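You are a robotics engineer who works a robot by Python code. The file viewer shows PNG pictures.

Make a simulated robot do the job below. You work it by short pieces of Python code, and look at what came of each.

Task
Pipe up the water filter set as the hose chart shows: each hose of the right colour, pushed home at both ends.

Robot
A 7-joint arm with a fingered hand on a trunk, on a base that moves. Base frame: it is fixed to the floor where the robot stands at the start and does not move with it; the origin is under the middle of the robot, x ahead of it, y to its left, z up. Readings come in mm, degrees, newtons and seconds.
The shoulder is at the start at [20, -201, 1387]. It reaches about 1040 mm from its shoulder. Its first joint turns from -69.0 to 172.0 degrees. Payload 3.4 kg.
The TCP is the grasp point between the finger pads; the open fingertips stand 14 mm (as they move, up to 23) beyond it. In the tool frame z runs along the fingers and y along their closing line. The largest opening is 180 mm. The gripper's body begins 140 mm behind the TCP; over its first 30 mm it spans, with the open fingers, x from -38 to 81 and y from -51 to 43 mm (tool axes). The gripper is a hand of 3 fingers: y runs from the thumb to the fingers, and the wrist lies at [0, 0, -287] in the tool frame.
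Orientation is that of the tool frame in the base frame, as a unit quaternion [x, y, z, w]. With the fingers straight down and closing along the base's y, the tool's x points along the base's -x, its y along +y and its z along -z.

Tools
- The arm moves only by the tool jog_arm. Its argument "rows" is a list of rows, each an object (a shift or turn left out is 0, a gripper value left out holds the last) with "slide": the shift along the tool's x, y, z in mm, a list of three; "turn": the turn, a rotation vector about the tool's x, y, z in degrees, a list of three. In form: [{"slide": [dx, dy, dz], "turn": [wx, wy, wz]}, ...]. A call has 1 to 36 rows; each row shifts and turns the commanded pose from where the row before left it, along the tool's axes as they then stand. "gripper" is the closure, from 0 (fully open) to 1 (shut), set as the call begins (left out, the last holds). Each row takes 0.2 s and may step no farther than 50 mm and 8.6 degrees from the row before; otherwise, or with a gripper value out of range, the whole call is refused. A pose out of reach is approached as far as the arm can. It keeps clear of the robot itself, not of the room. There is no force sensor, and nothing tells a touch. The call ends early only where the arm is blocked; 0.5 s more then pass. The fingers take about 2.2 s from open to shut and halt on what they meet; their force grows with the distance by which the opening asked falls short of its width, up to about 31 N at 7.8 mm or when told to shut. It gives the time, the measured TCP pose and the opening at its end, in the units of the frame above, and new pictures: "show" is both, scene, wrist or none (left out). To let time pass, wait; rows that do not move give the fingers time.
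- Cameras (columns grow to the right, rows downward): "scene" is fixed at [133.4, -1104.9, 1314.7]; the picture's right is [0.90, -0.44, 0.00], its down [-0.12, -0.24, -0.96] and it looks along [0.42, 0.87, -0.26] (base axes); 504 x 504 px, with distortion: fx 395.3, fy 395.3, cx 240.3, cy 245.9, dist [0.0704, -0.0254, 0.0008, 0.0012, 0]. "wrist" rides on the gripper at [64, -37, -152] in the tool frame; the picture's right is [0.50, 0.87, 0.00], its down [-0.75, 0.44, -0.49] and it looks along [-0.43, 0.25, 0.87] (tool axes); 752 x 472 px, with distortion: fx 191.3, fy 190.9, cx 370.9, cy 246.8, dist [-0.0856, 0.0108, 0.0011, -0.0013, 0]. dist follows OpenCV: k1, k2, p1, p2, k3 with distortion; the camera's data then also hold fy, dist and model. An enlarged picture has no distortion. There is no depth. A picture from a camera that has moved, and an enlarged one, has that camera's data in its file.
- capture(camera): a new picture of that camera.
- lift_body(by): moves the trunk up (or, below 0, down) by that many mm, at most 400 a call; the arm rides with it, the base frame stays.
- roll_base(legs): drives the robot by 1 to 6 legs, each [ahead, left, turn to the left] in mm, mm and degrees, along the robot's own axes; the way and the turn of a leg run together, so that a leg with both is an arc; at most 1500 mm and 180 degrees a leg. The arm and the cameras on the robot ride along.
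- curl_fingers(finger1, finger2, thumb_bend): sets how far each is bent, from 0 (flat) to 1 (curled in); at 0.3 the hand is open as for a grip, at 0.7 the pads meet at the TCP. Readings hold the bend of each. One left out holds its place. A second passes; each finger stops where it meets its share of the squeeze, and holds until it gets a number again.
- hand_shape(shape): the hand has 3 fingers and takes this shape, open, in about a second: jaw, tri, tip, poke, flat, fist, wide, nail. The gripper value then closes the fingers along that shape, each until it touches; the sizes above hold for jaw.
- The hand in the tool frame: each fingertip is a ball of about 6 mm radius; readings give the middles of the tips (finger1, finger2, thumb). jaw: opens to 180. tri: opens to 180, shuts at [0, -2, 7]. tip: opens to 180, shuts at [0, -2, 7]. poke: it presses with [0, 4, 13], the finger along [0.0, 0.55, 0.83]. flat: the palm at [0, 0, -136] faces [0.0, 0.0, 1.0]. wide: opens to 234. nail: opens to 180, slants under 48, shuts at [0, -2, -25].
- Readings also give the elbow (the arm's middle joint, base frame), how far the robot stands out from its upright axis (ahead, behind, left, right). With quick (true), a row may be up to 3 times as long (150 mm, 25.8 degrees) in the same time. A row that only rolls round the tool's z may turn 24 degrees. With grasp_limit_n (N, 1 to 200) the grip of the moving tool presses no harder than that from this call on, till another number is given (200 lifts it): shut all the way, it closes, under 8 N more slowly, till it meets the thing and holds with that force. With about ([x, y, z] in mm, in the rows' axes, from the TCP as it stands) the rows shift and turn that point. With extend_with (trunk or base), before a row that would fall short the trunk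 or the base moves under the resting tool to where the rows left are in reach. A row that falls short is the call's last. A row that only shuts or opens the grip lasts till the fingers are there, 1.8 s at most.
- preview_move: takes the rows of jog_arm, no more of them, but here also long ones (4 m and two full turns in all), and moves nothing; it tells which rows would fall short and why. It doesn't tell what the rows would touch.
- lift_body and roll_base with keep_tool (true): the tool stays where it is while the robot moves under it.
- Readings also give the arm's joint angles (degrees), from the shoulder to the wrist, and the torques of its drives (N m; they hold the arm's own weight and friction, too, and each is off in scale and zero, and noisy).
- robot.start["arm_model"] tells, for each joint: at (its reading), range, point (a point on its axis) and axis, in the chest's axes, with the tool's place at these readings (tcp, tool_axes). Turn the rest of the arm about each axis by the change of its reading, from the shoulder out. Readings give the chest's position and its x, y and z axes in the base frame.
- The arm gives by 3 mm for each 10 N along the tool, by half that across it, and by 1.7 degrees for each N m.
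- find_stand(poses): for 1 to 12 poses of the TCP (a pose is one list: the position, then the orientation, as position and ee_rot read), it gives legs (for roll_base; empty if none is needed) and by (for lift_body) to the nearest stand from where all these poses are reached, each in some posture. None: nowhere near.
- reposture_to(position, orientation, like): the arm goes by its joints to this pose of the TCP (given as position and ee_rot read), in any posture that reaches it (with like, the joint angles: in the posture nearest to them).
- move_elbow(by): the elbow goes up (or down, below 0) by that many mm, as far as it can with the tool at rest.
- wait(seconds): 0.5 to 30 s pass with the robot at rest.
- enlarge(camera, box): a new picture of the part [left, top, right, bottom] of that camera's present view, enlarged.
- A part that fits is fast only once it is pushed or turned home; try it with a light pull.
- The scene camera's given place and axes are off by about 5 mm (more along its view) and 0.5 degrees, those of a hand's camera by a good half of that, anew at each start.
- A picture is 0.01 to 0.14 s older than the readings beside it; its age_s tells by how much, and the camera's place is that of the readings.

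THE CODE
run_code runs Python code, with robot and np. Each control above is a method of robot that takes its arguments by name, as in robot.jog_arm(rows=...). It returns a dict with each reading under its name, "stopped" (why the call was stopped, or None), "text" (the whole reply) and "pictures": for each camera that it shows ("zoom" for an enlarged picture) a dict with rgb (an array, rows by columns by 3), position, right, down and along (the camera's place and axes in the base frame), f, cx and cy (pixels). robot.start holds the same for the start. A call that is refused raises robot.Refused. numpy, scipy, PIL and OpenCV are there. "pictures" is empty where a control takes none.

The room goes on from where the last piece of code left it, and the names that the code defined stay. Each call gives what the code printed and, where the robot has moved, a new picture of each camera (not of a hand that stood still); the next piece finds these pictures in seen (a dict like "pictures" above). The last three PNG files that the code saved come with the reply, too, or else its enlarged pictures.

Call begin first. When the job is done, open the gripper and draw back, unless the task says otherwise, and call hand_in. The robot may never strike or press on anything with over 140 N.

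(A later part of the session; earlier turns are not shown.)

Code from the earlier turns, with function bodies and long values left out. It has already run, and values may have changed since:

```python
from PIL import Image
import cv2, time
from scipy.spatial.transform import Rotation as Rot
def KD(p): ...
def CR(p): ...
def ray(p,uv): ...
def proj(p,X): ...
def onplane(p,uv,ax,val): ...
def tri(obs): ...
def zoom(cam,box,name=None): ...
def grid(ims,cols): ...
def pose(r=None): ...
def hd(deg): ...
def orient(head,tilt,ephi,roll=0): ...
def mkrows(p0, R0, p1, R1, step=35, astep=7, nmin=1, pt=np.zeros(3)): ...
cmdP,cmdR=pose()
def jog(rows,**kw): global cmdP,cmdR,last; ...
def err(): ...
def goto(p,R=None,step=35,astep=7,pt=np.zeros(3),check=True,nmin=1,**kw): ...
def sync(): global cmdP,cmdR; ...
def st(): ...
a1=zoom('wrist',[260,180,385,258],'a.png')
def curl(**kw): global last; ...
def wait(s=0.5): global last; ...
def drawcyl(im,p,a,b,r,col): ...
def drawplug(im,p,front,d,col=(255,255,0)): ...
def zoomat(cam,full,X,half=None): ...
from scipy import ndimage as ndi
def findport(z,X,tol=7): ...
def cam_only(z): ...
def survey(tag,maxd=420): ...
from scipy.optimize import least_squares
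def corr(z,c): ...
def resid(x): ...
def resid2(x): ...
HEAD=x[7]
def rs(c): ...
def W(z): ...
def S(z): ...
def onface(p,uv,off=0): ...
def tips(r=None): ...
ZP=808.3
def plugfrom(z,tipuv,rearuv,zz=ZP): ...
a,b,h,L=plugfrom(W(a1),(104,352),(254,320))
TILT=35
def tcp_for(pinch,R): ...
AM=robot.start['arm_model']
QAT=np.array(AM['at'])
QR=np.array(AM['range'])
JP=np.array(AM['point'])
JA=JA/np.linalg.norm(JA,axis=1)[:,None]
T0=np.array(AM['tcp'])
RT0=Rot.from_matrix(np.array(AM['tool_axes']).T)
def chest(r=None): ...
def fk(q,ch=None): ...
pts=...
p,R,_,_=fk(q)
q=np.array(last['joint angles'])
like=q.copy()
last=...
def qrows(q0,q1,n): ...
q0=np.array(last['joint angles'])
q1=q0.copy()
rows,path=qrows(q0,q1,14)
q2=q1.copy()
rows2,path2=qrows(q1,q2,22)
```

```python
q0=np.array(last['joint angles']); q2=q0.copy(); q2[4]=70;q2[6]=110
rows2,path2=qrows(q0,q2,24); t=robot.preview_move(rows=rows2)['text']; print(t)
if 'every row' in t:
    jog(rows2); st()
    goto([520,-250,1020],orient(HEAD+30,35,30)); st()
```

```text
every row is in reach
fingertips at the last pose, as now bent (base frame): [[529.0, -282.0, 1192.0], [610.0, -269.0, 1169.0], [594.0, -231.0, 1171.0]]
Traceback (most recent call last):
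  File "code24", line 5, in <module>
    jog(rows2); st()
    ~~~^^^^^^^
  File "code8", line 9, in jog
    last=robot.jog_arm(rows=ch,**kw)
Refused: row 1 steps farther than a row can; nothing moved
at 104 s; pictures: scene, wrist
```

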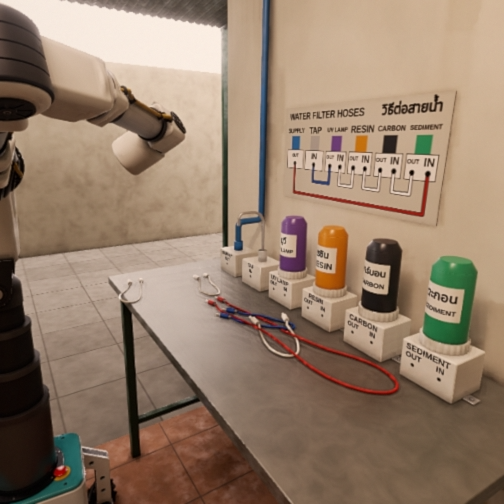

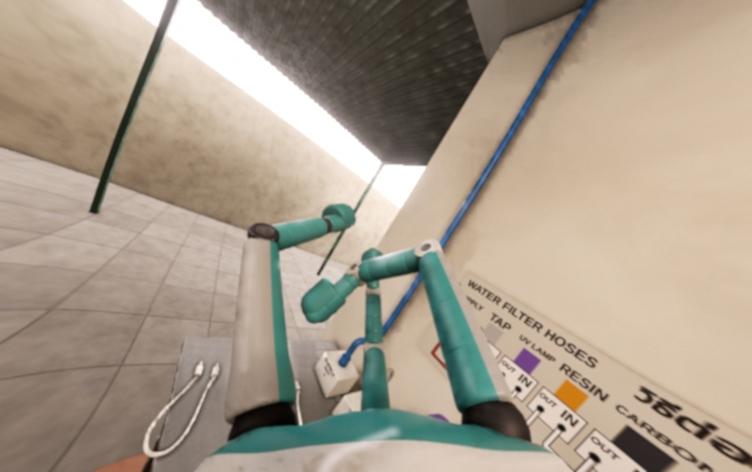

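```python
q0=np.array(last['joint angles']); q2=q0.copy(); q2[4]=70;q2[6]=110
rows2,path2=qrows(q0,q2,48); print(rows2[0],path2[::6])
jog(rows2[:24]); st()
jog(rows2[24:]); st()
```

```text
{'slide': [8.211205509236244, 7.644230665529629, 2.255036410104391], 'turn': [-1.7929655285709156, 1.1320922447362127, 6.535572711684445]} [[ 406.24  -22.99 1387.5 ]
 [ 451.99  -49.55 1430.6 ]
 [ 504.46  -87.89 1451.38]
 [ 555.97 -132.37 1446.81]
 [ 598.97 -176.49 1417.58]
 [ 627.19 -213.8  1367.96]
 [ 636.5  -238.84 1305.22]
 [ 625.54 -247.95 1238.54]]
t 109.5 pos [594.1, -177.2, 1421.2] err [-0.91  1.41 -0.59] [ 0.39  0.29 -0.  ] q [-22.1, 108.4, 28.8, 135.0, -15.5, -35.3, 20.4] elb [110.7, -561.4, 1372.1]
t 114.7 pos [605.2, -246.8, 1183.1] err [ 0.32  2.42 -1.01] [ 0.46 -0.02 -0.04] q [-27.2, 105.8, 36.1, 134.6, 70.3, -41.5, 107.4] elb [111.6, -566.3, 1350.4]
at 115 s; pictures: scene, wrist
```

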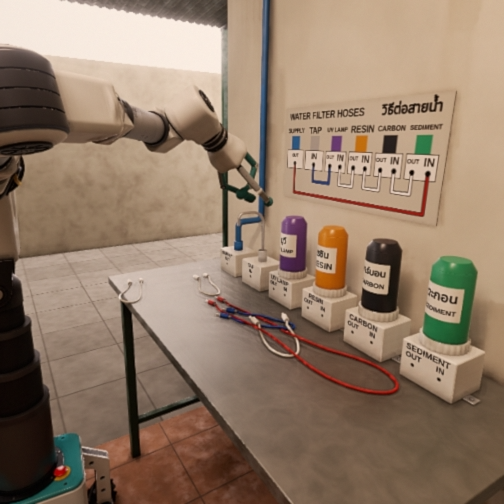

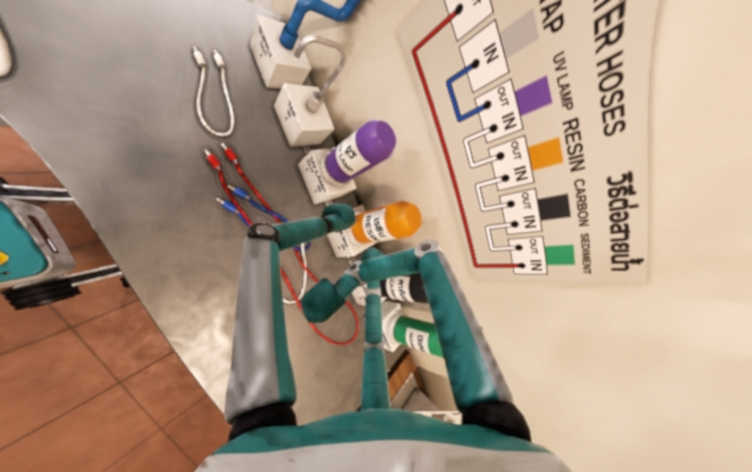

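```python
sync()
goto([560,-150,1000],orient(50,35,30)); st()
R1=orient(h,TILT,30)
goto(tcp_for(b+13*hd(h)+[0,0,70],R1),R1); st()
goto(tcp_for(b+13*hd(h)+[0,0,35],R1),R1); wait(); st()
z=W(zoom('wrist',[310,180,435,258],'a.png'))
```

```text
t 116.8 pos [559.1, -150.9, 1000.7] err [-0.9 -0.9  0.7] [-0.02  0.16  0.  ] q [-45.1, 124.3, 32.6, 131.0, 80.9, -27.5, 82.9] elb [215.1, -508.5, 1393.1]
PREVIEW: would fall short: row 8, 9 (row 8: joint 1, 2 at its end (1 is at the shoulder); short by 14.0 mm and 4.0 degrees; another posture of the arm reaches the last pose; with extend_with the robot looks for a place from which the rows are in reach)
fingertips at the last pose, as now bent (base frame): [[582.0, -88.0, 920.0], [582.0, -15.0, 875.0], [542.0, -27.0, 875.0]]
Traceback (most recent call last):
  File "code26", line 5, in <module>
    goto(tcp_for(b+13*hd(h)+[0,0,70],R1),R1); st()
    ~~~~^^^^^^^^^^^^^^^^^^^^^^^^^^^^^^^^^^^^
  File "code8", line 23, in goto
    print('PREVIEW:',t); raise RuntimeError('unreachable')
                         ^^^^^^^^^^^^^^^^^^^^^^^^^^^^^^^^^
RuntimeError: unreachable
at 117 s; pictures: scene, wrist
```

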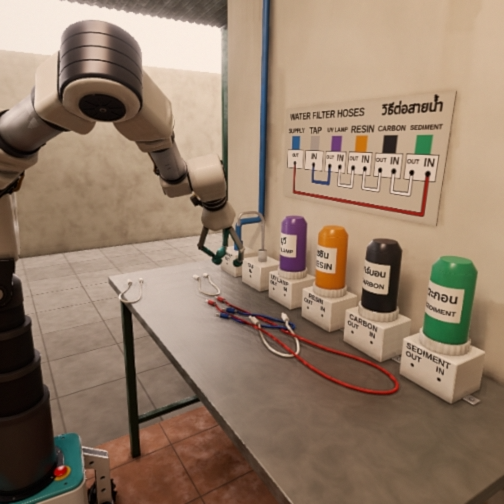

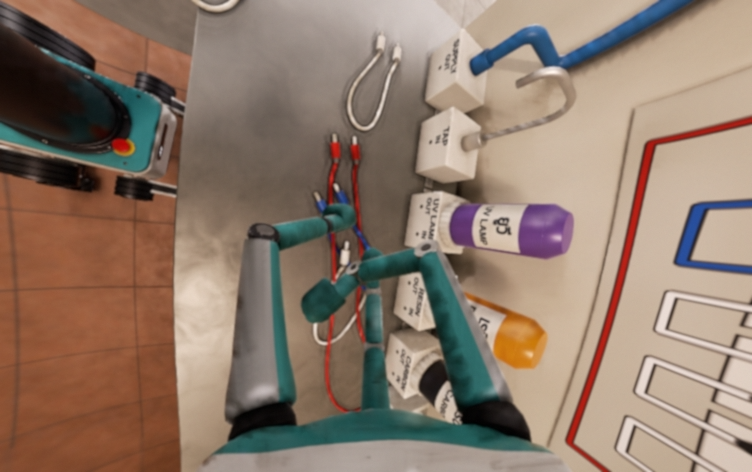

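```python
def ik(p,R,like,w=np.array([1,1,1,0,0,0,0.])*0.05):
    like=np.array(like,float); ch=chest()
    def f(q):
        pp,RR,_,_=fk(q,ch); return np.r_[pp-p,5*np.degrees((RR*R.inv()).as_rotvec()),w*(q-like)]
    s=least_squares(f,np.clip(like,QR[:,0]+1,QR[:,1]-1),bounds=(QR[:,0],QR[:,1])); return s.x,np.linalg.norm(s.fun[:6])
q,e=ik(*pose(),[60,60,-60,115,60,-70,70]); print(q,e,fk(q)[2][3])
last=robot.move_elbow(by=-200); st(); print(last['stopped'])
```

```text
[ 60.24  64.95 -58.61 130.55  74.72 -65.71  72.24] 0.002816302161686563 [ 200.58 -536.43 1171.55]
t 118.0 pos [559.7, -150.8, 999.8] err [-0.3 -0.8 -0.2] [-0.19  0.33  0.1 ] q [-65.8, 115.2, 58.3, 130.8, 78.6, -42.1, 79.4] elb [208.1, -535.9, 1311.8]
None
at 118 s; pictures: scene, wrist
```

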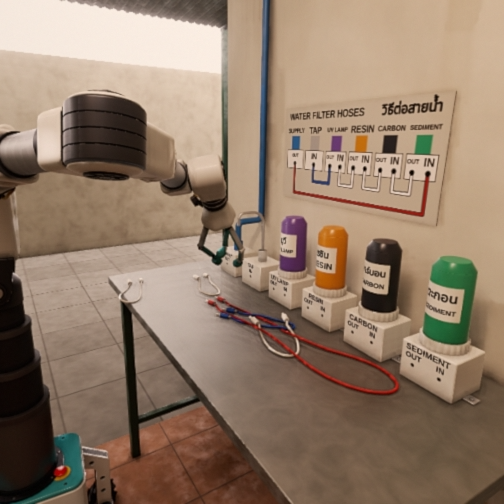

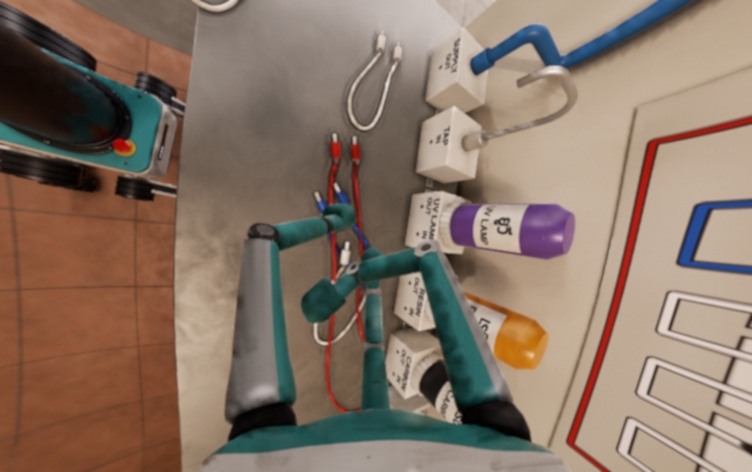

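```python
goto([540,-200,1060],orient(40,35,30)); st()
q0=np.array(last['joint angles']); q,e=ik(*pose(),[60,70,-60,125,70,-65,75]); print(q,e)
_,path=qrows(q0,q,10); print(path)
try:
    last=robot.reposture_to(position=last['position'],orientation=last['ee_rot'],like=[float(v) for v in q]); sync(); st(); print(last['stopped'])
except robot.Refused as e: print('refused',e)
```

```text
t 119.2 pos [538.6, -200.5, 1059.7] err [-1.4 -0.5 -0.3] [-0.16  0.26  0.23] q [-46.5, 108.8, 48.1, 136.8, 81.9, -48.0, 87.1] elb [150.9, -559.9, 1338.6]
[ 64.66  73.   -55.35 136.09  78.48 -68.9   81.71] 0.002552938127964286
[[ 538.66 -241.92 1067.67]
 [ 535.55 -280.15 1070.84]
 [ 530.81 -306.02 1070.19]
 [ 526.73 -318.77 1066.37]
 [ 524.82 -318.71 1060.93]
 [ 525.53 -307.18 1055.78]
 [ 528.34 -286.44 1052.53]
 [ 532.16 -259.42 1052.12]
 [ 535.83 -229.56 1054.69]
 [ 538.6  -200.5  1059.7 ]]
t 123.8 pos [537.4, -200.1, 1060.0] err [0. 0. 0.] [0. 0. 0.] q [-42.0, 108.4, 49.1, 136.9, 86.9, -50.3, 85.6] elb [147.7, -556.6, 1319.9]
None
at 124 s; pictures: scene, wrist
```

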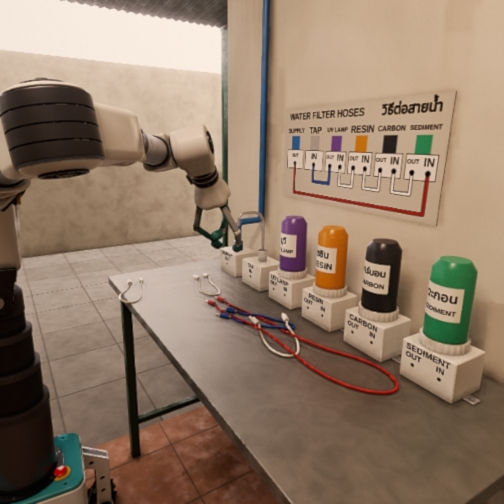

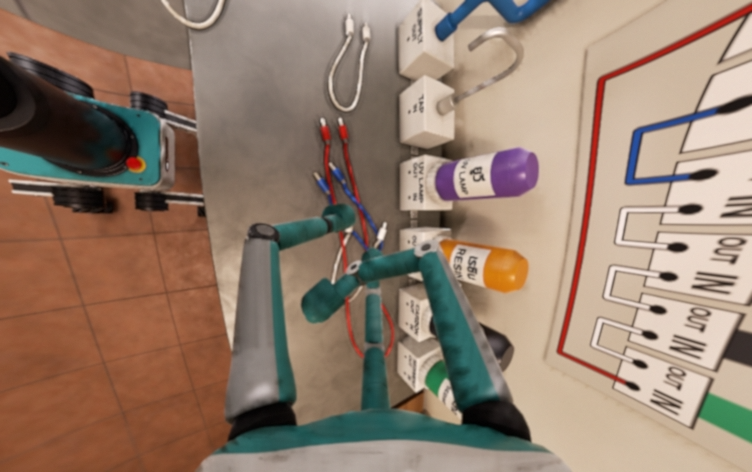

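```python
for p in ([540,-200,1060],[540,-300,1050],[540,-400,1050],[500,-400,1000],[480,-450,1000]):
    for q1,q2 in [(-30,100),(-10,90),(10,80),(40,70)]:
        q,e=ik(np.array(p,float),orient(40,35,30),[q1,q2,-q1,125,80,-60,80],w=np.array([1,1,0,0,0,0,0])*0.1); print(p,q.round(0),round(e,1),fk(q)[2][3].round(0))
```

```text
[540, -200, 1060] [-34. 110.  39. 137.  88. -46.  84.] 0.0 [ 145. -554. 1339.]
[540, -200, 1060] [-27. 114.  30. 137.  89. -41.  85.] 0.1 [ 142. -544. 1369.]
[540, -200, 1060] [ 43.  58. -22. 136.  76. -90.  79.] 0.2 [ 195. -521. 1092.]
[540, -200, 1060] [ 47.  63. -27. 136.  78. -85.  80.] 0.0 [ 186. -535. 1119.]
[540, -300, 1050] [-29.  96.  38. 130.  95. -56.  64.] 0.0 [  89. -579. 1272.]
[540, -300, 1050] [-15. 100.  21. 130.  98. -51.  64.] 0.1 [  87. -576. 1299.]
[540, -300, 1050] [ 28.  72.  -8. 130.  86. -79.  65.] 0.1 [ 116. -564. 1137.]
[540, -300, 1050] [ 35.  79. -19. 130.  89. -71.  65.] 0.1 [ 104. -575. 1181.]
[540, -400, 1050] [-30.  88.  44. 119. 101. -66.  47.] 0.0 [  59. -584. 1227.]
[540, -400, 1050] [-11.  86.  25. 119. 100. -68.  48.] 0.0 [  61. -584. 1216.]
[540, -400, 1050] [  8.  78.  12. 119.  95. -77.  49.] 0.0 [  73. -577. 1164.]
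[540, -400, 1050] [ 42.  93. -31. 119. 104. -62.  46.] 0.1 [  56. -584. 1251.]
[500, -400, 1000] [-35.  78.  45. 126.  94. -68.  47.] 0.1 [  18. -580. 1174.]
[500, -400, 1000] [-18.  73.  33. 126.  91. -75.  47.] 0.1 [  26. -572. 1133.]
[500, -400, 1000] [ -4.  64.  26. 126.  87. -86.  47.] 0.1 [  46. -551. 1074.]
[500, -400, 1000] [  11.   48.   25.  125.   78. -105.   44.] 0.1 [  99. -492.  990.]
[480, -450, 1000] [-36.  73.  52. 121.  97. -74.  39.] 0.1 [  -5. -575. 1153.]
[480, -450, 1000] [-20.  68.  41. 122.  93. -82.  39.] 0.1 [   9. -563. 1107.]
[480, -450, 1000] [ -5.  59.  35. 122.  87. -93.  39.] 0.1 [  36. -539. 1049.]
[480, -450, 1000] [  13.   43.   33.  121.   77. -114.   37.] 0.1 [ 108. -475.  973.]
at 124 s; pictures: none, as the robot has not moved
```

```python
goto([540,-400,1050]); st()
last=robot.move_elbow(by=float(1120-last['elbow'][2])); st()
goto([540,-250,1030]); st()
goto([560,-150,1000],orient(50,35,30)); st()
```

```text
t 125.5 pos [539.8, -399.5, 1050.5] err [-0.2  0.5  0.5] [-0.22  0.15 -0.09] q [-33.4, 89.0, 45.6, 119.6, 101.1, -65.2, 48.2] elb [59.0, -586.6, 1237.5]
t 127.4 pos [538.6, -401.1, 1050.5] err [-1.4 -1.1  0.5] [-0.12  0.06 -0.18] q [-32.7, 89.0, 46.3, 119.7, 101.4, -66.1, 48.5] elb [61.5, -586.5, 1234.4]
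t 129.8 pos [542.7, -251.1, 1031.0] err [ 2.7 -1.1  1. ] [-0.12  0.06 -0.18] q [-39.7, 103.5, 41.2, 133.8, 87.0, -48.4, 76.3] elb [123.2, -569.7, 1305.8]
t 131.1 pos [561.5, -151.0, 998.8] err [ 1.5 -1.  -1.2] [-0.08 -0.02 -0.23] q [-50.8, 119.7, 42.4, 131.0, 81.5, -34.7, 81.0] elb [212.8, -524.4, 1354.6]
at 131 s; pictures: scene, wrist
```

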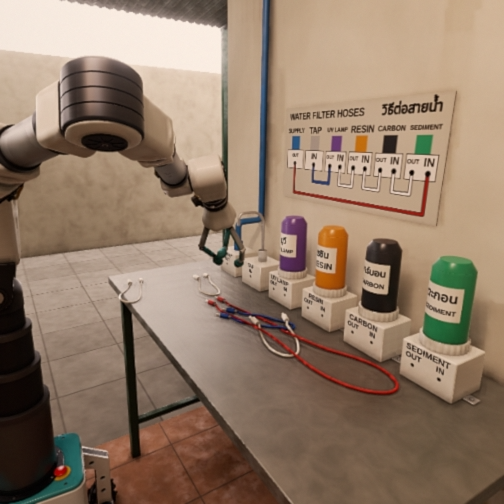

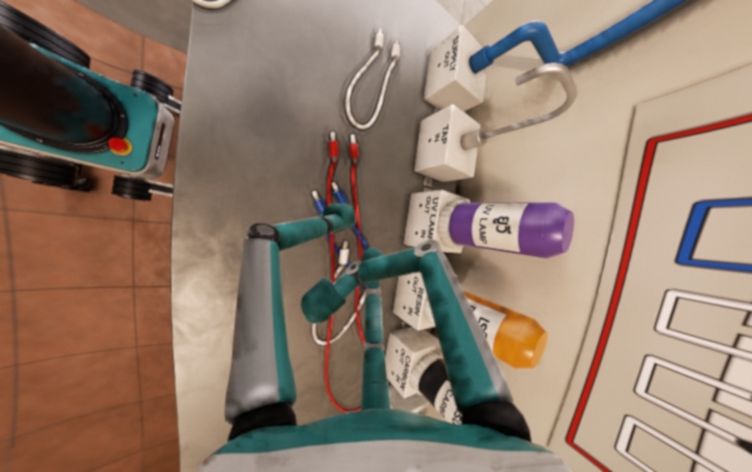

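```python
goto([540,-400,1050],orient(40,35,30)); goto([490,-420,1000]); st()
last=robot.move_elbow(by=float(1050-last['elbow'][2])); st(); print(last['text'][:80])
if last['joint angles'][0]>-12:
    goto([560,-300,1000]); st()
    goto([560,-150,1000],orient(50,35,30)); st()
```

```text
t 134.4 pos [493.0, -421.4, 1000.9] err [ 3.  -1.4  0.9] [-0.35 -0.16 -0.01] q [-29.8, 74.6, 39.6, 124.8, 91.7, -69.6, 44.2] elb [7.3, -574.3, 1170.6]
t 135.8 pos [493.3, -421.3, 1000.6] err [ 3.3 -1.3  0.6] [-0.21 -0.07  0.21] q [-1.1, 56.3, 26.5, 124.6, 81.8, -92.5, 42.9] elb [49.4, -528.7, 1049.6]
t: 135.8
position: [493.3, -421.3, 1000.6]
ee_rot: [0.78, 0.549, 0.299, -0.025]

t 137.1 pos [563.2, -301.7, 1002.0] err [ 3.2 -1.7  2. ] [-0.33 -0.01  0.03] q [22.2, 55.4, -5.4, 126.3, 71.8, -87.9, 58.8] elb [133.5, -515.7, 1061.5]
t 138.6 pos [562.8, -152.0, 1000.3] err [ 2.8 -2.   0.3] [-0.26  0.14 -0.13] q [35.3, 43.3, -23.3, 129.9, 65.2, -92.7, 64.7] elb [213.9, -454.3, 1031.6]
at 139 s; pictures: scene, wrist
```

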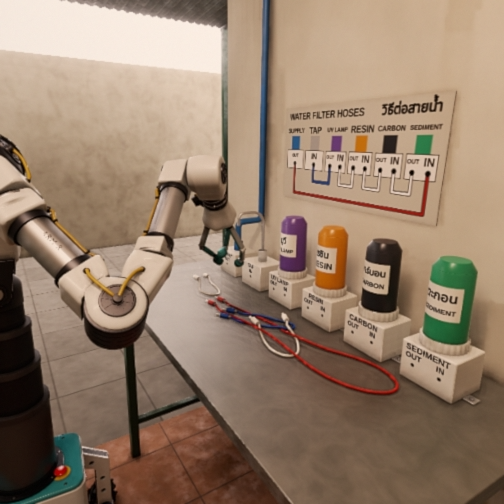

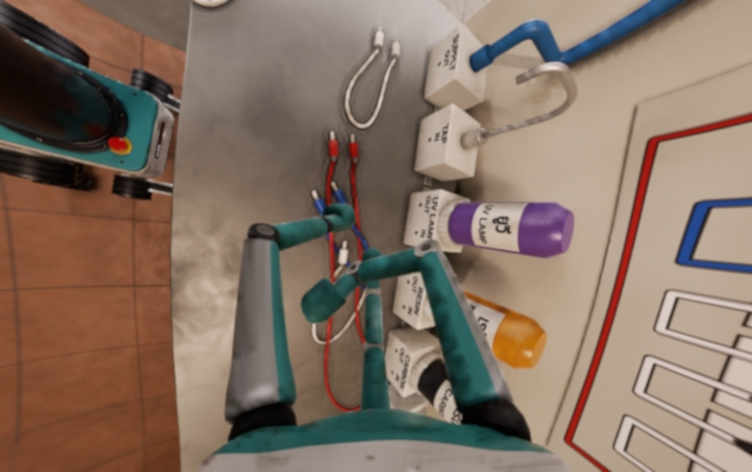

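```python
last=robot.move_elbow(by=110); sync(); st()
R1=orient(h,TILT,30)
goto(tcp_for(b+13*hd(h)+[0,0,70],R1),R1); st(); sync()
goto(tcp_for(b+13*hd(h)+[0,0,35],R1),R1); wait(); st()
z=W(zoom('wrist',[310,180,435,258],'a.png'))
```

```text
t 139.8 pos [562.7, -152.2, 999.8] err [0. 0. 0.] [0. 0. 0.] q [51.5, 59.8, -47.2, 130.4, 72.0, -73.2, 71.5] elb [208.9, -522.6, 1132.2]
t 142.1 pos [559.3, -12.2, 889.8] err [-1.37  1.3   0.95] [ 0.37 -0.3   0.26] q [58.0, 34.0, -57.1, 97.7, 91.5, -83.2, 6.9] elb [318.5, -392.2, 1081.9]
t 143.6 pos [562.0, -10.9, 852.7] err [ 1.33  2.6  -1.15] [-0.06  0.24 -0.25] q [56.4, 33.4, -59.3, 95.0, 90.0, -80.5, 4.6] elb [314.3, -390.0, 1071.5]
at 144 s; pictures: scene, wrist, a.png
```

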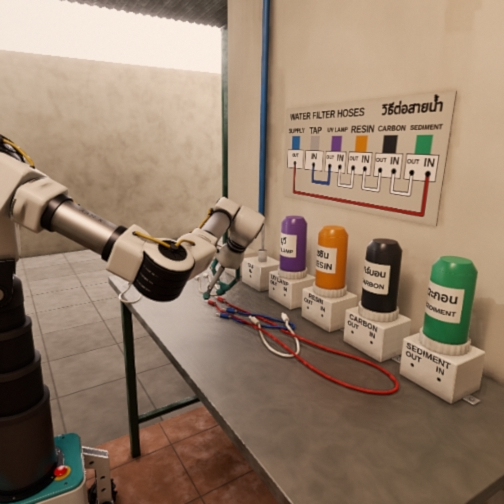

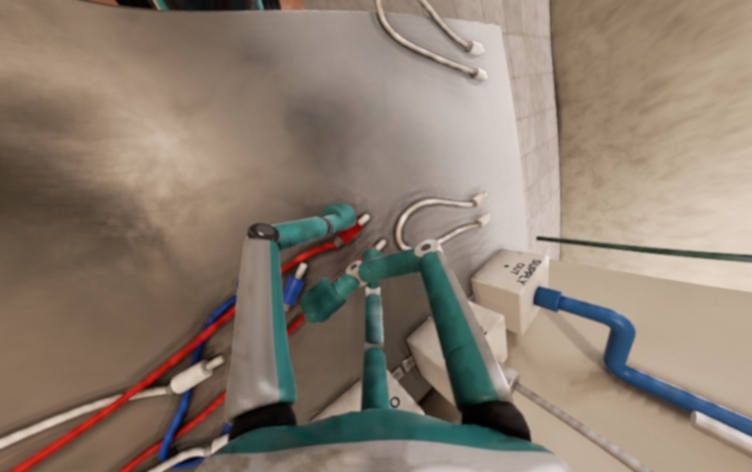

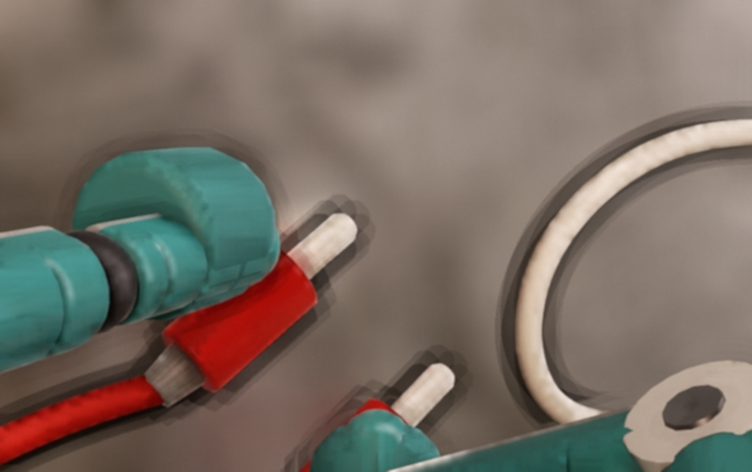

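```python
from scipy.spatial import ConvexHull
DIM=dict(rb=7.75,Lb=28.,rt=3.4,Lt=14.5)
def parts(D=None):
    D=D or DIM; th=np.linspace(0,2*np.pi,48,endpoint=False)
    def rev(prof): return np.vstack([np.c_[np.full(48,s),r*np.cos(th),r*np.sin(th)] for s,r in prof])
    rb,Lb,rt,Lt=D['rb'],D['Lb'],D['rt'],D['Lt']
    body=rev([(0,rb-0.9),(-0.3,rb-0.3),(-0.9,rb),(-Lb+0.9,rb),(-Lb+0.3,rb-0.3),(-Lb,rb-0.9)])
    tip=rev([(0,rt),(Lt-2.6,rt),(Lt-1.2,rt*0.8),(Lt-0.3,rt*0.5),(Lt,rt*0.2)])
    col=rev([(-Lb,5.3),(-Lb-8,3.8)])
    return [body,tip,col]
def frame(hh,pp):
    return Rot.from_euler('ZY',[hh,-pp],degrees=True).as_matrix()
def pproj(p,X):
    c=(X-p['position'])@np.array([p['right'],p['down'],p['along']]).T
    return np.c_[p['f']*c[:,0]/c[:,2]+p['cx'],p['f']*c[:,1]/c[:,2]+p['cy']]
def outline(z,x,D=None,sp=3):
    M=frame(x[3],x[4]);PS=parts(D);hulls=[];S_=[]
    for P in PS:
        U=pproj(z,x[:3]+P@M.T); hv=ConvexHull(U).vertices; hulls.append((hv,U))
    for k in (0,1):
        hv,U=hulls[k]; acc=0
        for i in range(len(hv)):
            a,b=hv[i],hv[(i+1)%len(hv)]; e=U[b]-U[a]; L=np.linalg.norm(e)
            if L<1e-6: continue
            n=np.array([e[1],-e[0]])/L
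            while acc<L:
                t=acc/L; u=U[a]+t*e; acc+=sp
                if any(cv2.pointPolygonTest(hulls[j][1][hulls[j][0]].astype(np.float32),(float(u[0]),float(u[1])),True)>-3 for j in range(3) if j!=k): continue
                S_.append((k,a,b,t,u,n))
            acc-=L
    return S_,hulls
def drawfit(im,z,x,col=(255,255,0)):
    for hv,U in outline(z,x)[1][:2]:
        cv2.polylines(im,[np.round(U[hv]*16).astype(np.int32)],True,col,1,cv2.LINE_AA,4)
def fitplug(z,x0,prior,ranges=(14,10,7,5,4,3),dims=False,show=None):
    img=cv2.GaussianBlur(z['rgb'].astype(np.float32),(0,0),1.0); x=np.array(x0,float); D=dict(DIM)
    r_,g_,b_=[img[...,i] for i in range(3)]
    green=ndi.binary_dilation((g_>r_*1.2+4)&(b_<g_*1.15),iterations=4)
    H,Wd=green.shape; keys=['rb','Lb','rt','Lt']
    for rg in ranges:
        Sx,_=outline(z,x,D); E=[]; ts=np.arange(-rg-1,rg+1.01,0.5)
        for k,a,b,t,u,n in Sx:
            if not(2<u[0]<Wd-3 and 2<u[1]<H-3) or green[int(u[1]),int(u[0])]: continue
            q=u+ts[:,None]*n; tv=np.array([-n[1],n[0]]); pr=0
            for o in (-1.5,0,1.5):
                pr=pr+np.stack([ndi.map_coordinates(img[...,c],[(q+o*tv)[:,1],(q+o*tv)[:,0]],order=1,mode='nearest') for c in range(3)],1)/3
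            g=np.linalg.norm(pr[4:]-pr[:-4],axis=1)/2; tt=ts[2:-2]
            g=g*~green[np.clip(q[2:-2,1].astype(int),0,H-1),np.clip(q[2:-2,0].astype(int),0,Wd-1)]
            j=np.argmax(g*np.exp(-0.5*(tt/(1.2*rg))**2))
            if g[j]<3 or j in(0,len(g)-1): continue
            den=g[j-1]-2*g[j]+g[j+1]; dt=np.clip(0.25*(g[j-1]-g[j+1])/den,-.5,.5) if den<0 else 0
            E.append((k,a,b,t,u+(tt[j]+dt)*n,n,min(1,g[j]/10)))
        if len(E)<15: print('few edges'); break
        K=np.array([e[0] for e in E]);A=np.array([e[1] for e in E]);B=np.array([e[2] for e in E]);T=np.array([e[3] for e in E])[:,None]
        Q=np.array([e[4] for e in E]);N=np.array([e[5] for e in E]);Wt=np.array([e[6] for e in E])
        def f(y):
            PS=parts(dict(zip(keys,y[5:])) if dims else D); off=np.where(K==0,0,len(PS[0])); AL=np.vstack(PS[:2])
            L=AL[A+off]*(1-T)+AL[B+off]*T
            return np.r_[Wt*((pproj(z,y[:3]+L@frame(y[3],y[4]).T)-Q)*N).sum(1)]
        def g(y):
            r=f(y); r=np.sign(r)*np.sqrt(2*np.log1p((r/1.5)**2/2))*1.5
            return np.r_[r*0.35,prior(y[:5])]
        s=least_squares(g,np.r_[x,[D[k] for k in keys]] if dims else x); x=s.x[:5]
        if dims: D=dict(zip(keys,s.x[5:]))
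    res=f(s.x); info=dict(n=len(E),med=round(float(np.median(abs(res))),2))
    if dims: info['D']=D
    if show:
        im=z['rgb'].copy(); drawfit(im,z,x)
        for q in Q: cv2.circle(im,(int(round(q[0])),int(round(q[1]))),1,(0,255,255),-1)
        Image.fromarray(im).save(show)
    return x,info
def tableprior(zz=ZP,sz=0.3,sp=1.0): return lambda y: np.array([(y[2]-zz)/sz,y[4]/sp])
fr=onplane(z,(296,270),2,ZP); 
x,info=fitplug(z,np.r_[fr,h,0],tableprior(),dims=True,show='a.png'); print(x,info)
zz=W(a1)
for uv,hh in [((155,340),107),((125,207),112),((452,275),140),((535,387),138)]:
    print(fitplug(zz,np.r_[onplane(zz,uv,2,ZP),hh,0],tableprior(),ranges=(8,6,4,3,3),dims=True,show='b.png'))
```

```text
[555.92  -1.93 808.3  107.62   0.06] {'n': 118, 'med': 0.11, 'D': {'rb': np.float64(7.406423035727114), 'Lb': np.float64(26.368628814615043), 'rt': np.float64(3.2184597614104744), 'Lt': np.float64(16.127526594149366)}}
(array([557.21,  -2.55, 808.3 , 107.74,   0.01]), {'n': 112, 'med': 0.07, 'D': {'rb': np.float64(7.603236656895194), 'Lb': np.float64(26.080368391323805), 'rt': np.float64(3.3041803317350156), 'Lt': np.float64(16.270594296466545)}})
(array([594.28,   9.37, 808.3 , 110.09,   0.01]), {'n': 113, 'med': 0.08, 'D': {'rb': np.float64(7.5105124201004285), 'Lb': np.float64(26.15840305381762), 'rt': np.float64(3.2589814494084286), 'Lt': np.float64(16.25363631869319)}})
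(array([583.42, -83.6 , 808.3 , 133.91,  -0.  ]), {'n': 110, 'med': 0.11, 'D': {'rb': np.float64(7.3950823246014075), 'Lb': np.float64(26.084286832322753), 'rt': np.float64(3.251259429920808), 'Lt': np.float64(16.302972374036823)}})
(array([ 553.07, -109.14,  808.3 ,  130.16,    0.01]), {'n': 111, 'med': 0.12, 'D': {'rb': np.float64(7.477904712589435), 'Lb': np.float64(25.99846446433283), 'rt': np.float64(3.2889540535724002), 'Lt': np.float64(16.31449501634072)}})
at 144 s; pictures: a.png, b.png
```

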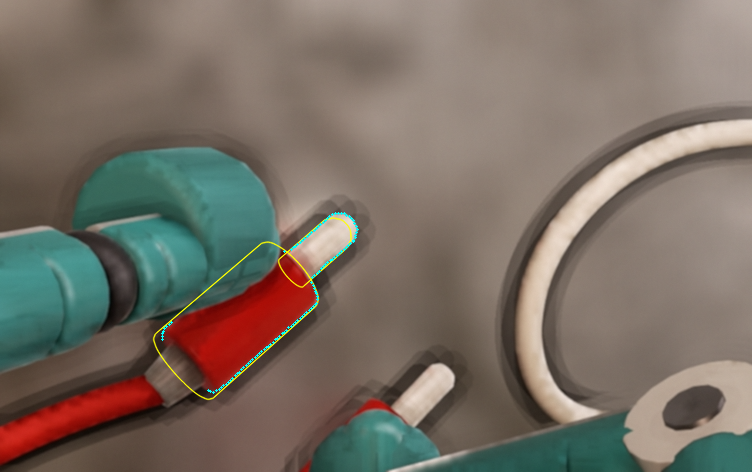

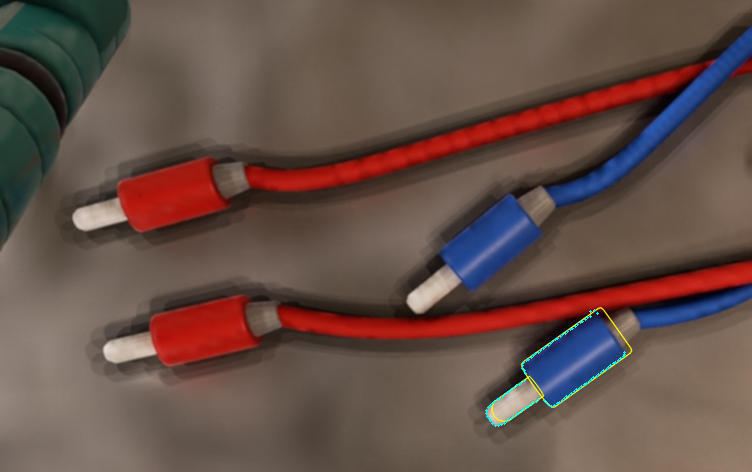

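```python
DIM.update(rb=7.5,Lb=26.1,rt=3.22,Lt=16.2); ZP=808.0
BACK=15
x,info=fitplug(z,x,tableprior(ZP)); print(x,info)
curl(finger2=0.635,thumb_bend=0.635); print(last['fingertips'])
R1=orient(x[3],TILT,30); pin=x[:3]-BACK*hd(x[3]); pin[2]=809.7
sync(); goto(tcp_for(pin+[0,0,12],R1),R1,check=False); wait()
z=W(zoom('wrist',[310,190,435,268])); x,info=fitplug(z,x,tableprior(ZP),show='a.png'); print(x,info)
R1=orient(x[3],TILT,30); pin=x[:3]-BACK*hd(x[3]); pin[2]=809.7
sync(); goto(tcp_for(pin,R1),R1,check=False,nmin=3); wait(); st(); print(tips(),last['fingertips'])
z=W(zoom('wrist',[310,190,435,268])); x,info=fitplug(z,x,tableprior(ZP),show='b.png'); print(x,info)
print('tips in plug frame',(tips()[1:]-x[:3])@frame(x[3],x[4]))
```

```text
[555.98  -1.89 808.02 107.54   0.13] {'n': 116, 'med': 0.2}
[[-37.8, -21.4, -69.8], [-18.9, 11.0, 7.2], [0.1, -21.8, 7.1]]
[556.18  -2.17 808.   107.82   0.48] {'n': 174, 'med': 0.28}
t 147.3 pos [559.8, -14.8, 820.9] err [-0.27 -0.59  0.65] [ 0.05 -0.06 -0.27] q [54.4, 32.6, -60.2, 92.5, 88.7, -79.1, 1.0] elb [306.7, -385.4, 1059.5]
[[582.92 -86.81 853.12]
 [579.35 -13.62 808.79]
 [543.21 -25.06 808.85]] [[-37.8, -21.4, -69.8], [-18.9, 11.0, 7.2], [0.1, -21.8, 7.1]]
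[556.41  -2.92 807.98 108.01   0.55] {'n': 185, 'med': 0.34}
tips in plug frame [[-17.26 -18.5    0.97]
 [-16.97  19.4    1.03]]
at 147 s; pictures: scene, wrist, a.png, b.png
```

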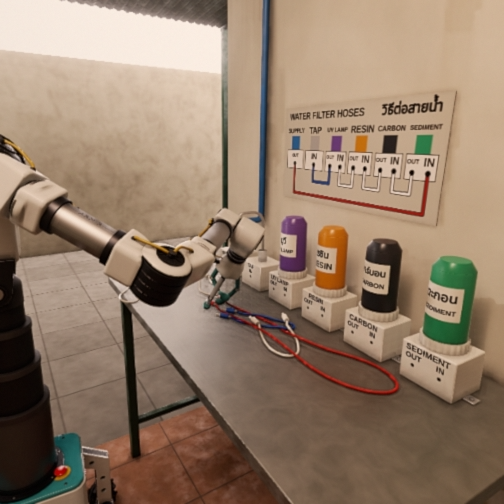

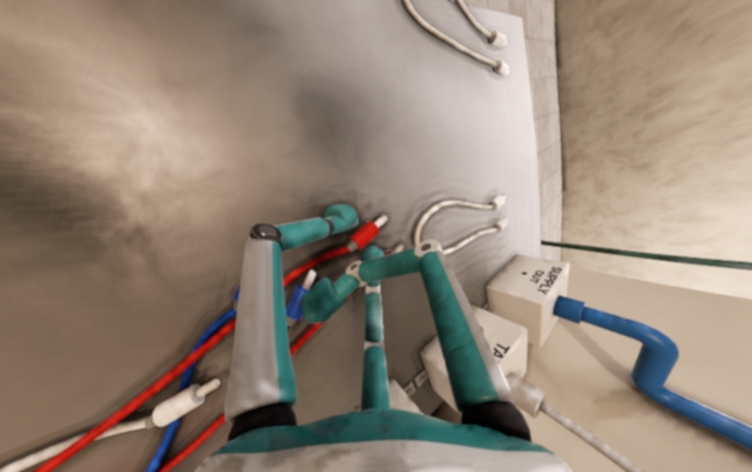

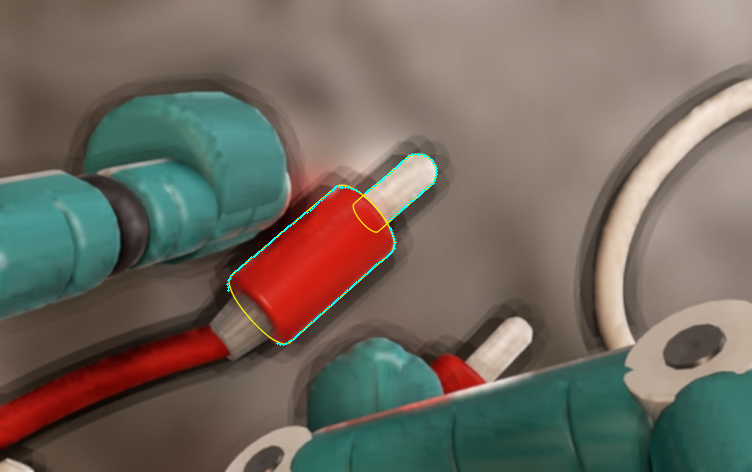

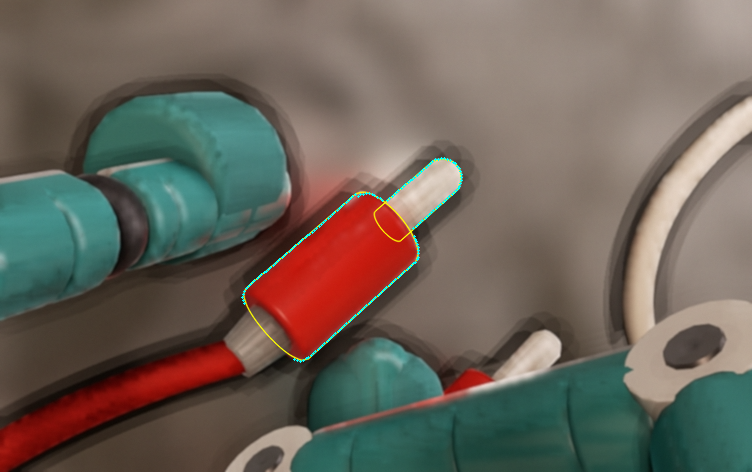

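```python
goto(cmdP+[0,0,-1.3],check=False)
def freeprior(x0,s=(5,5,5,10,10)): return lambda y:(y-np.array(x0))/np.array(s)
curl(finger2=0.72,thumb_bend=0.72); print(last['fingertips'],last['bend'],last['finger_gap']); wait(1.0); print(last['fingertips'],last['bend'],last['finger_gap']); st()
z=W(zoom('wrist',[310,190,435,268])); x,info=fitplug(z,x,freeprior(x),show='b.png'); print(x,info)
print('tips in plug frame',(tips()[1:]-x[:3])@frame(x[3],x[4]))
```

```text
[[-37.8, -21.4, -69.8], [4.6, 5.6, 3.7], [0.3, -1.9, 5.0]] [1.0, 0.72, 0.72] 71.3
[[-37.8, -21.4, -69.8], [9.5, -1.0, 0.3], [-0.7, -5.0, 6.6]] [1.0, 0.75, 0.71] 71.5
t 150.0 pos [560.8, -15.2, 821.1] err [ 0.73 -0.99  2.15] [-0.01  0.08 -0.22] q [54.3, 32.6, -60.2, 92.4, 88.7, -79.1, 0.8] elb [306.7, -385.4, 1059.5]
[556.86  -2.37 811.11 104.51   7.34] {'n': 29, 'med': 0.81}
tips in plug frame [[ -5.35   5.35  14.99]
 [-11.92   3.45   4.37]]
at 150 s; pictures: scene, wrist, b.png
```

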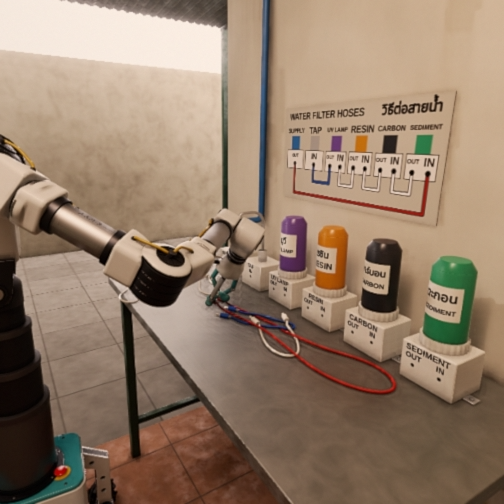

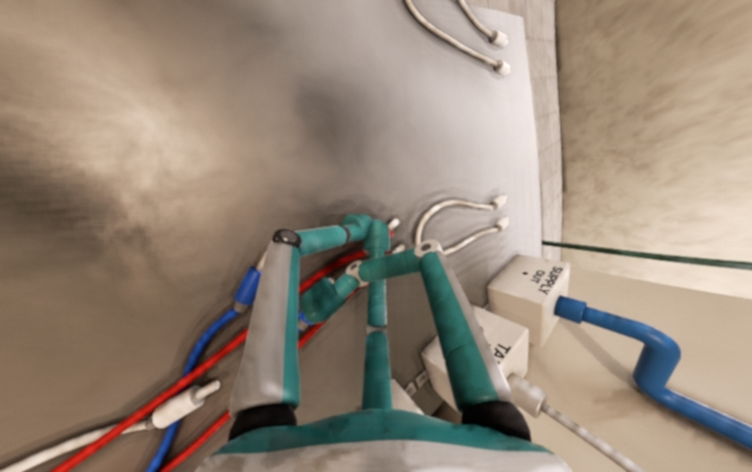

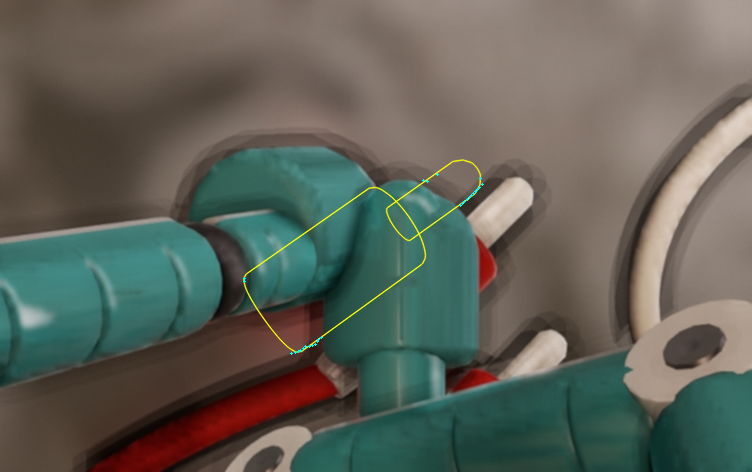

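```python
goto(cmdP+[0,0,18],check=False)
curl(finger2=0.635,thumb_bend=0.635); wait(); print(last['fingertips'])
z=W(zoom('wrist',[310,190,435,268],'a.png'))
zs=S(zoom('scene',[185,270,269,354],'b.png'))
```

```text
[[-37.8, -21.4, -69.8], [-18.6, 11.4, 6.6], [-0.6, -22.4, 7.0]]
at 152 s; pictures: scene, wrist, a.png, b.png
```

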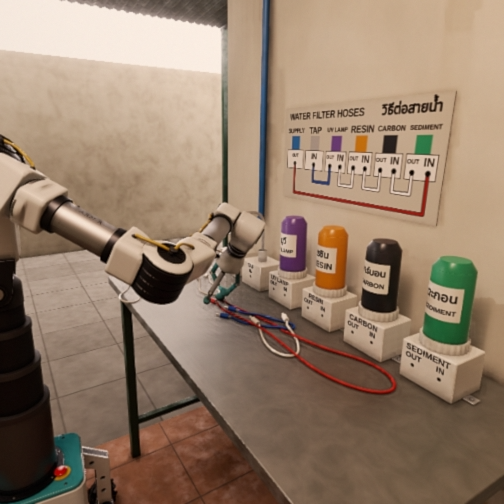

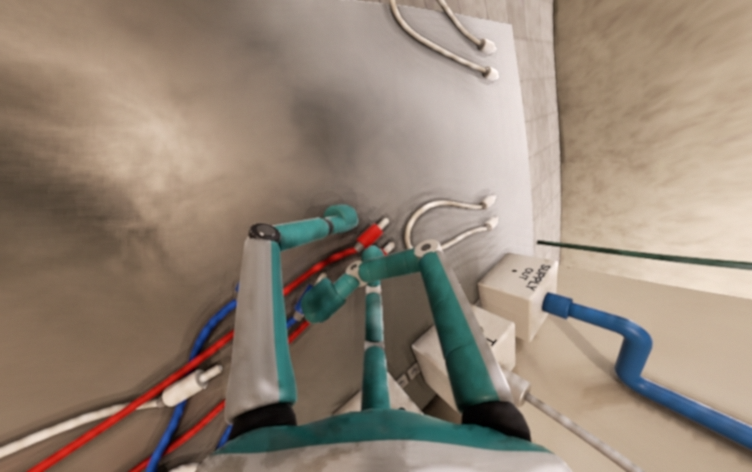

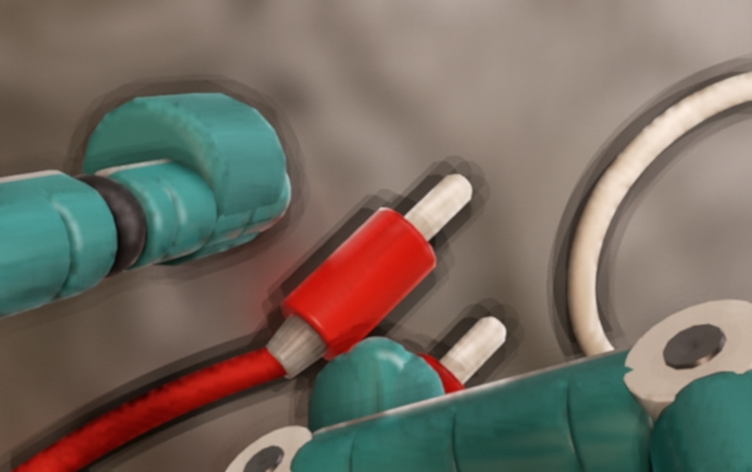

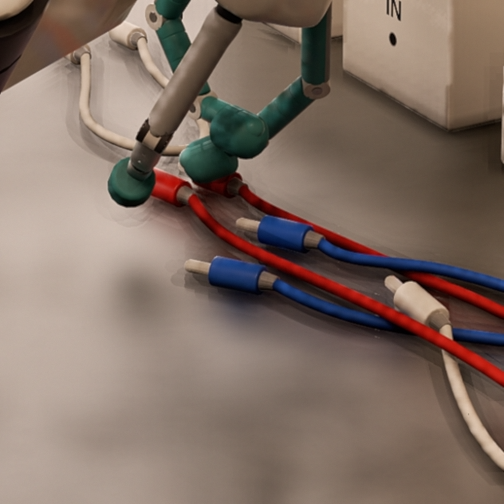

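```python
x,info=fitplug(z,np.r_[onplane(z,(405,240),2,ZP),110,0],tableprior(ZP)); print(x,info)
R1=orient(x[3],TILT,30); pin=x[:3]-BACK*hd(x[3]); pin[2]=808.3
curl(finger2=0.645,thumb_bend=0.645)
sync(); goto(tcp_for(pin+[0,0,14],R1),R1,check=False); goto(tcp_for(pin,R1),R1,check=False,nmin=4); wait(); st()
A=[];B=[]
def snap():
    z=W(zoom('wrist',[310,190,435,268])); zs=S(zoom('scene',[185,270,269,354]))
    A.append(z['rgb'][60:400,130:560]); im=zs['rgb'].copy()
    for X in tips()[1:]:
        uv=proj(zs,X)[0]; cv2.circle(im,(int(uv[0]),int(uv[1])),int(6*zs['f']/((X-zs['position'])@zs['along'])),(255,255,0),1)
    B.append(cv2.resize(im[120:260,80:280],None,fx=2.15,fy=2.15,interpolation=cv2.INTER_CUBIC)); return z
for bb in [None,0.655,0.665,0.675]:
    if bb: curl(finger2=bb,thumb_bend=bb)
    z=snap(); x,info=fitplug(z,x,freeprior(x,(5,5,3,10,3)))
    print(bb,last['fingertips'][1:],x,info,'\n',(tips()[1:]-x[:3])@frame(x[3],x[4]))
Image.fromarray(grid(A,2)).save('a.png');Image.fromarray(grid(B,2)).save('b.png')
```

```text
[564.97   9.99 808.06 110.51   0.2 ] {'n': 151, 'med': 0.14}
t 155.7 pos [569.0, -0.6, 822.1] err [-0.42  1.25  3.25] [ 0.02 -0.19  0.09] q [56.0, 29.2, -60.5, 87.8, 89.2, -80.8, -2.8] elb [322.6, -365.4, 1063.3]
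None [[-21.3, 11.0, 7.5], [0.1, -20.1, 6.6]] [563.12  10.5  808.18 110.36   0.46] {'n': 186, 'med': 0.29} 
 [[-18.68 -21.9    0.57]
 [-16.89  15.75   2.88]]
0.655 [[-13.2, 6.6, 7.0], [0.3, -17.9, 7.2]] [562.49   8.97 807.82 109.6    0.26] {'n': 166, 'med': 0.32} 
 [[-15.89 -15.09   0.93]
 [-16.77  12.87   0.51]]
0.665 [[-14.2, 8.0, 6.3], [-0.2, -15.8, 7.4]] [563.5    9.04 808.09 108.6    0.14] {'n': 140, 'med': 0.38} 
 [[-15.83 -16.04   1.14]
 [-16.    11.58   0.35]]
0.675 [[-9.7, 6.6, 7.9], [0.4, -14.0, 8.5]] [561.78   9.85 808.59 111.77   0.23] {'n': 122, 'med': 0.3} 
 [[-14.51 -13.15   1.18]
 [-15.     9.75  -0.22]]
at 159 s; pictures: scene, wrist, a.png, b.png
```

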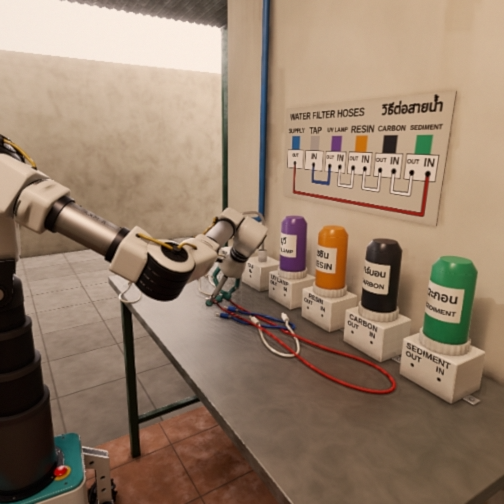

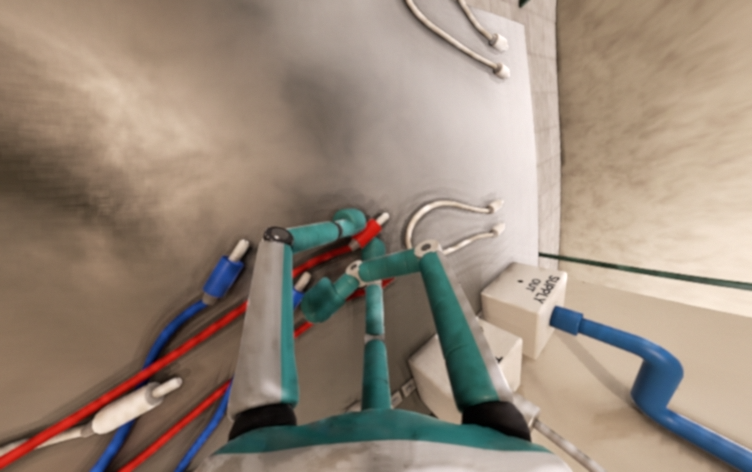

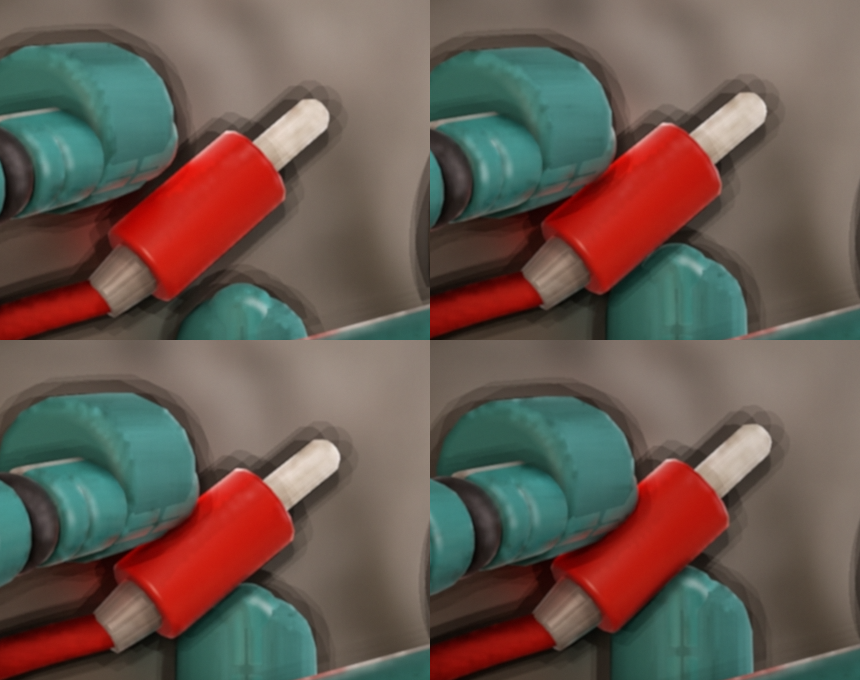

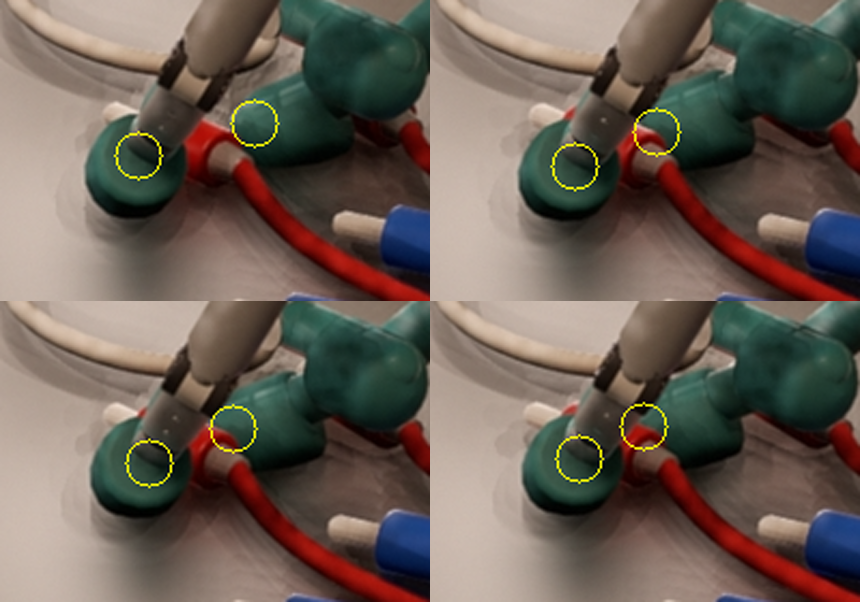

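```python
zs=S(zoom('scene',[185,270,269,354])); im=cv2.resize(zs['rgb'],None,fx=3,fy=3,interpolation=cv2.INTER_CUBIC)
def scaled(z,k):
    q=dict(z); q['rgb']=cv2.resize(z['rgb'],None,fx=k,fy=k,interpolation=cv2.INTER_CUBIC); q['f']=z['f']*k; q['cx']=(z['cx']+.5)*k-.5; q['cy']=(z['cy']+.5)*k-.5; return q
zk=scaled(zs,3); im=zk['rgb'].copy(); drawfit(im,zk,x)
xb=np.array([553.07,-109.14,808,130.16,0]); drawfit(im,zk,xb)
for X in tips():
    uv=proj(zk,X)[0]; cv2.circle(im,(int(uv[0]),int(uv[1])),int(6*zk['f']/((X-zk['position'])@zk['along'])),(255,0,255),1)
Image.fromarray(im[250:950,200:1000]).save('a.png')
print(last['text'])
```

```text
t: 159.5
position: [569.6, -2.8, 819.1]
ee_rot: [0.321, 0.898, 0.229, -0.194]
finger_gap: 71.7
shape: fingers
bend: [1.0, 0.67, 0.67]
fingertips: [[-37.8, -21.4, -69.8], [-9.7, 6.6, 7.9], [0.4, -14.0, 8.5]]
joint angles: [55.9, 29.1, -60.6, 87.6, 89.2, -80.9, -2.9]
joint torques: [23.82, 1.73, 9.15, 4.5, -0.26, 0.22, 0.01]
elbow: [322.0, -364.1, 1060.1]
trunk travel left (down, up): [-361.0, 182.0]
robot x, y, heading: [2.5, -4.5, -0.2]
stands out: [685.0, 255.0, 235.0, 453.0]
chest position: [13.1, -5.7, 1254.4]
chest axes: [[0.9994, 0.0001, -0.0339], [0.0, 1.0, 0.0035], [0.0339, -0.0035, 0.9994]]
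at 159 s; pictures: a.png
```

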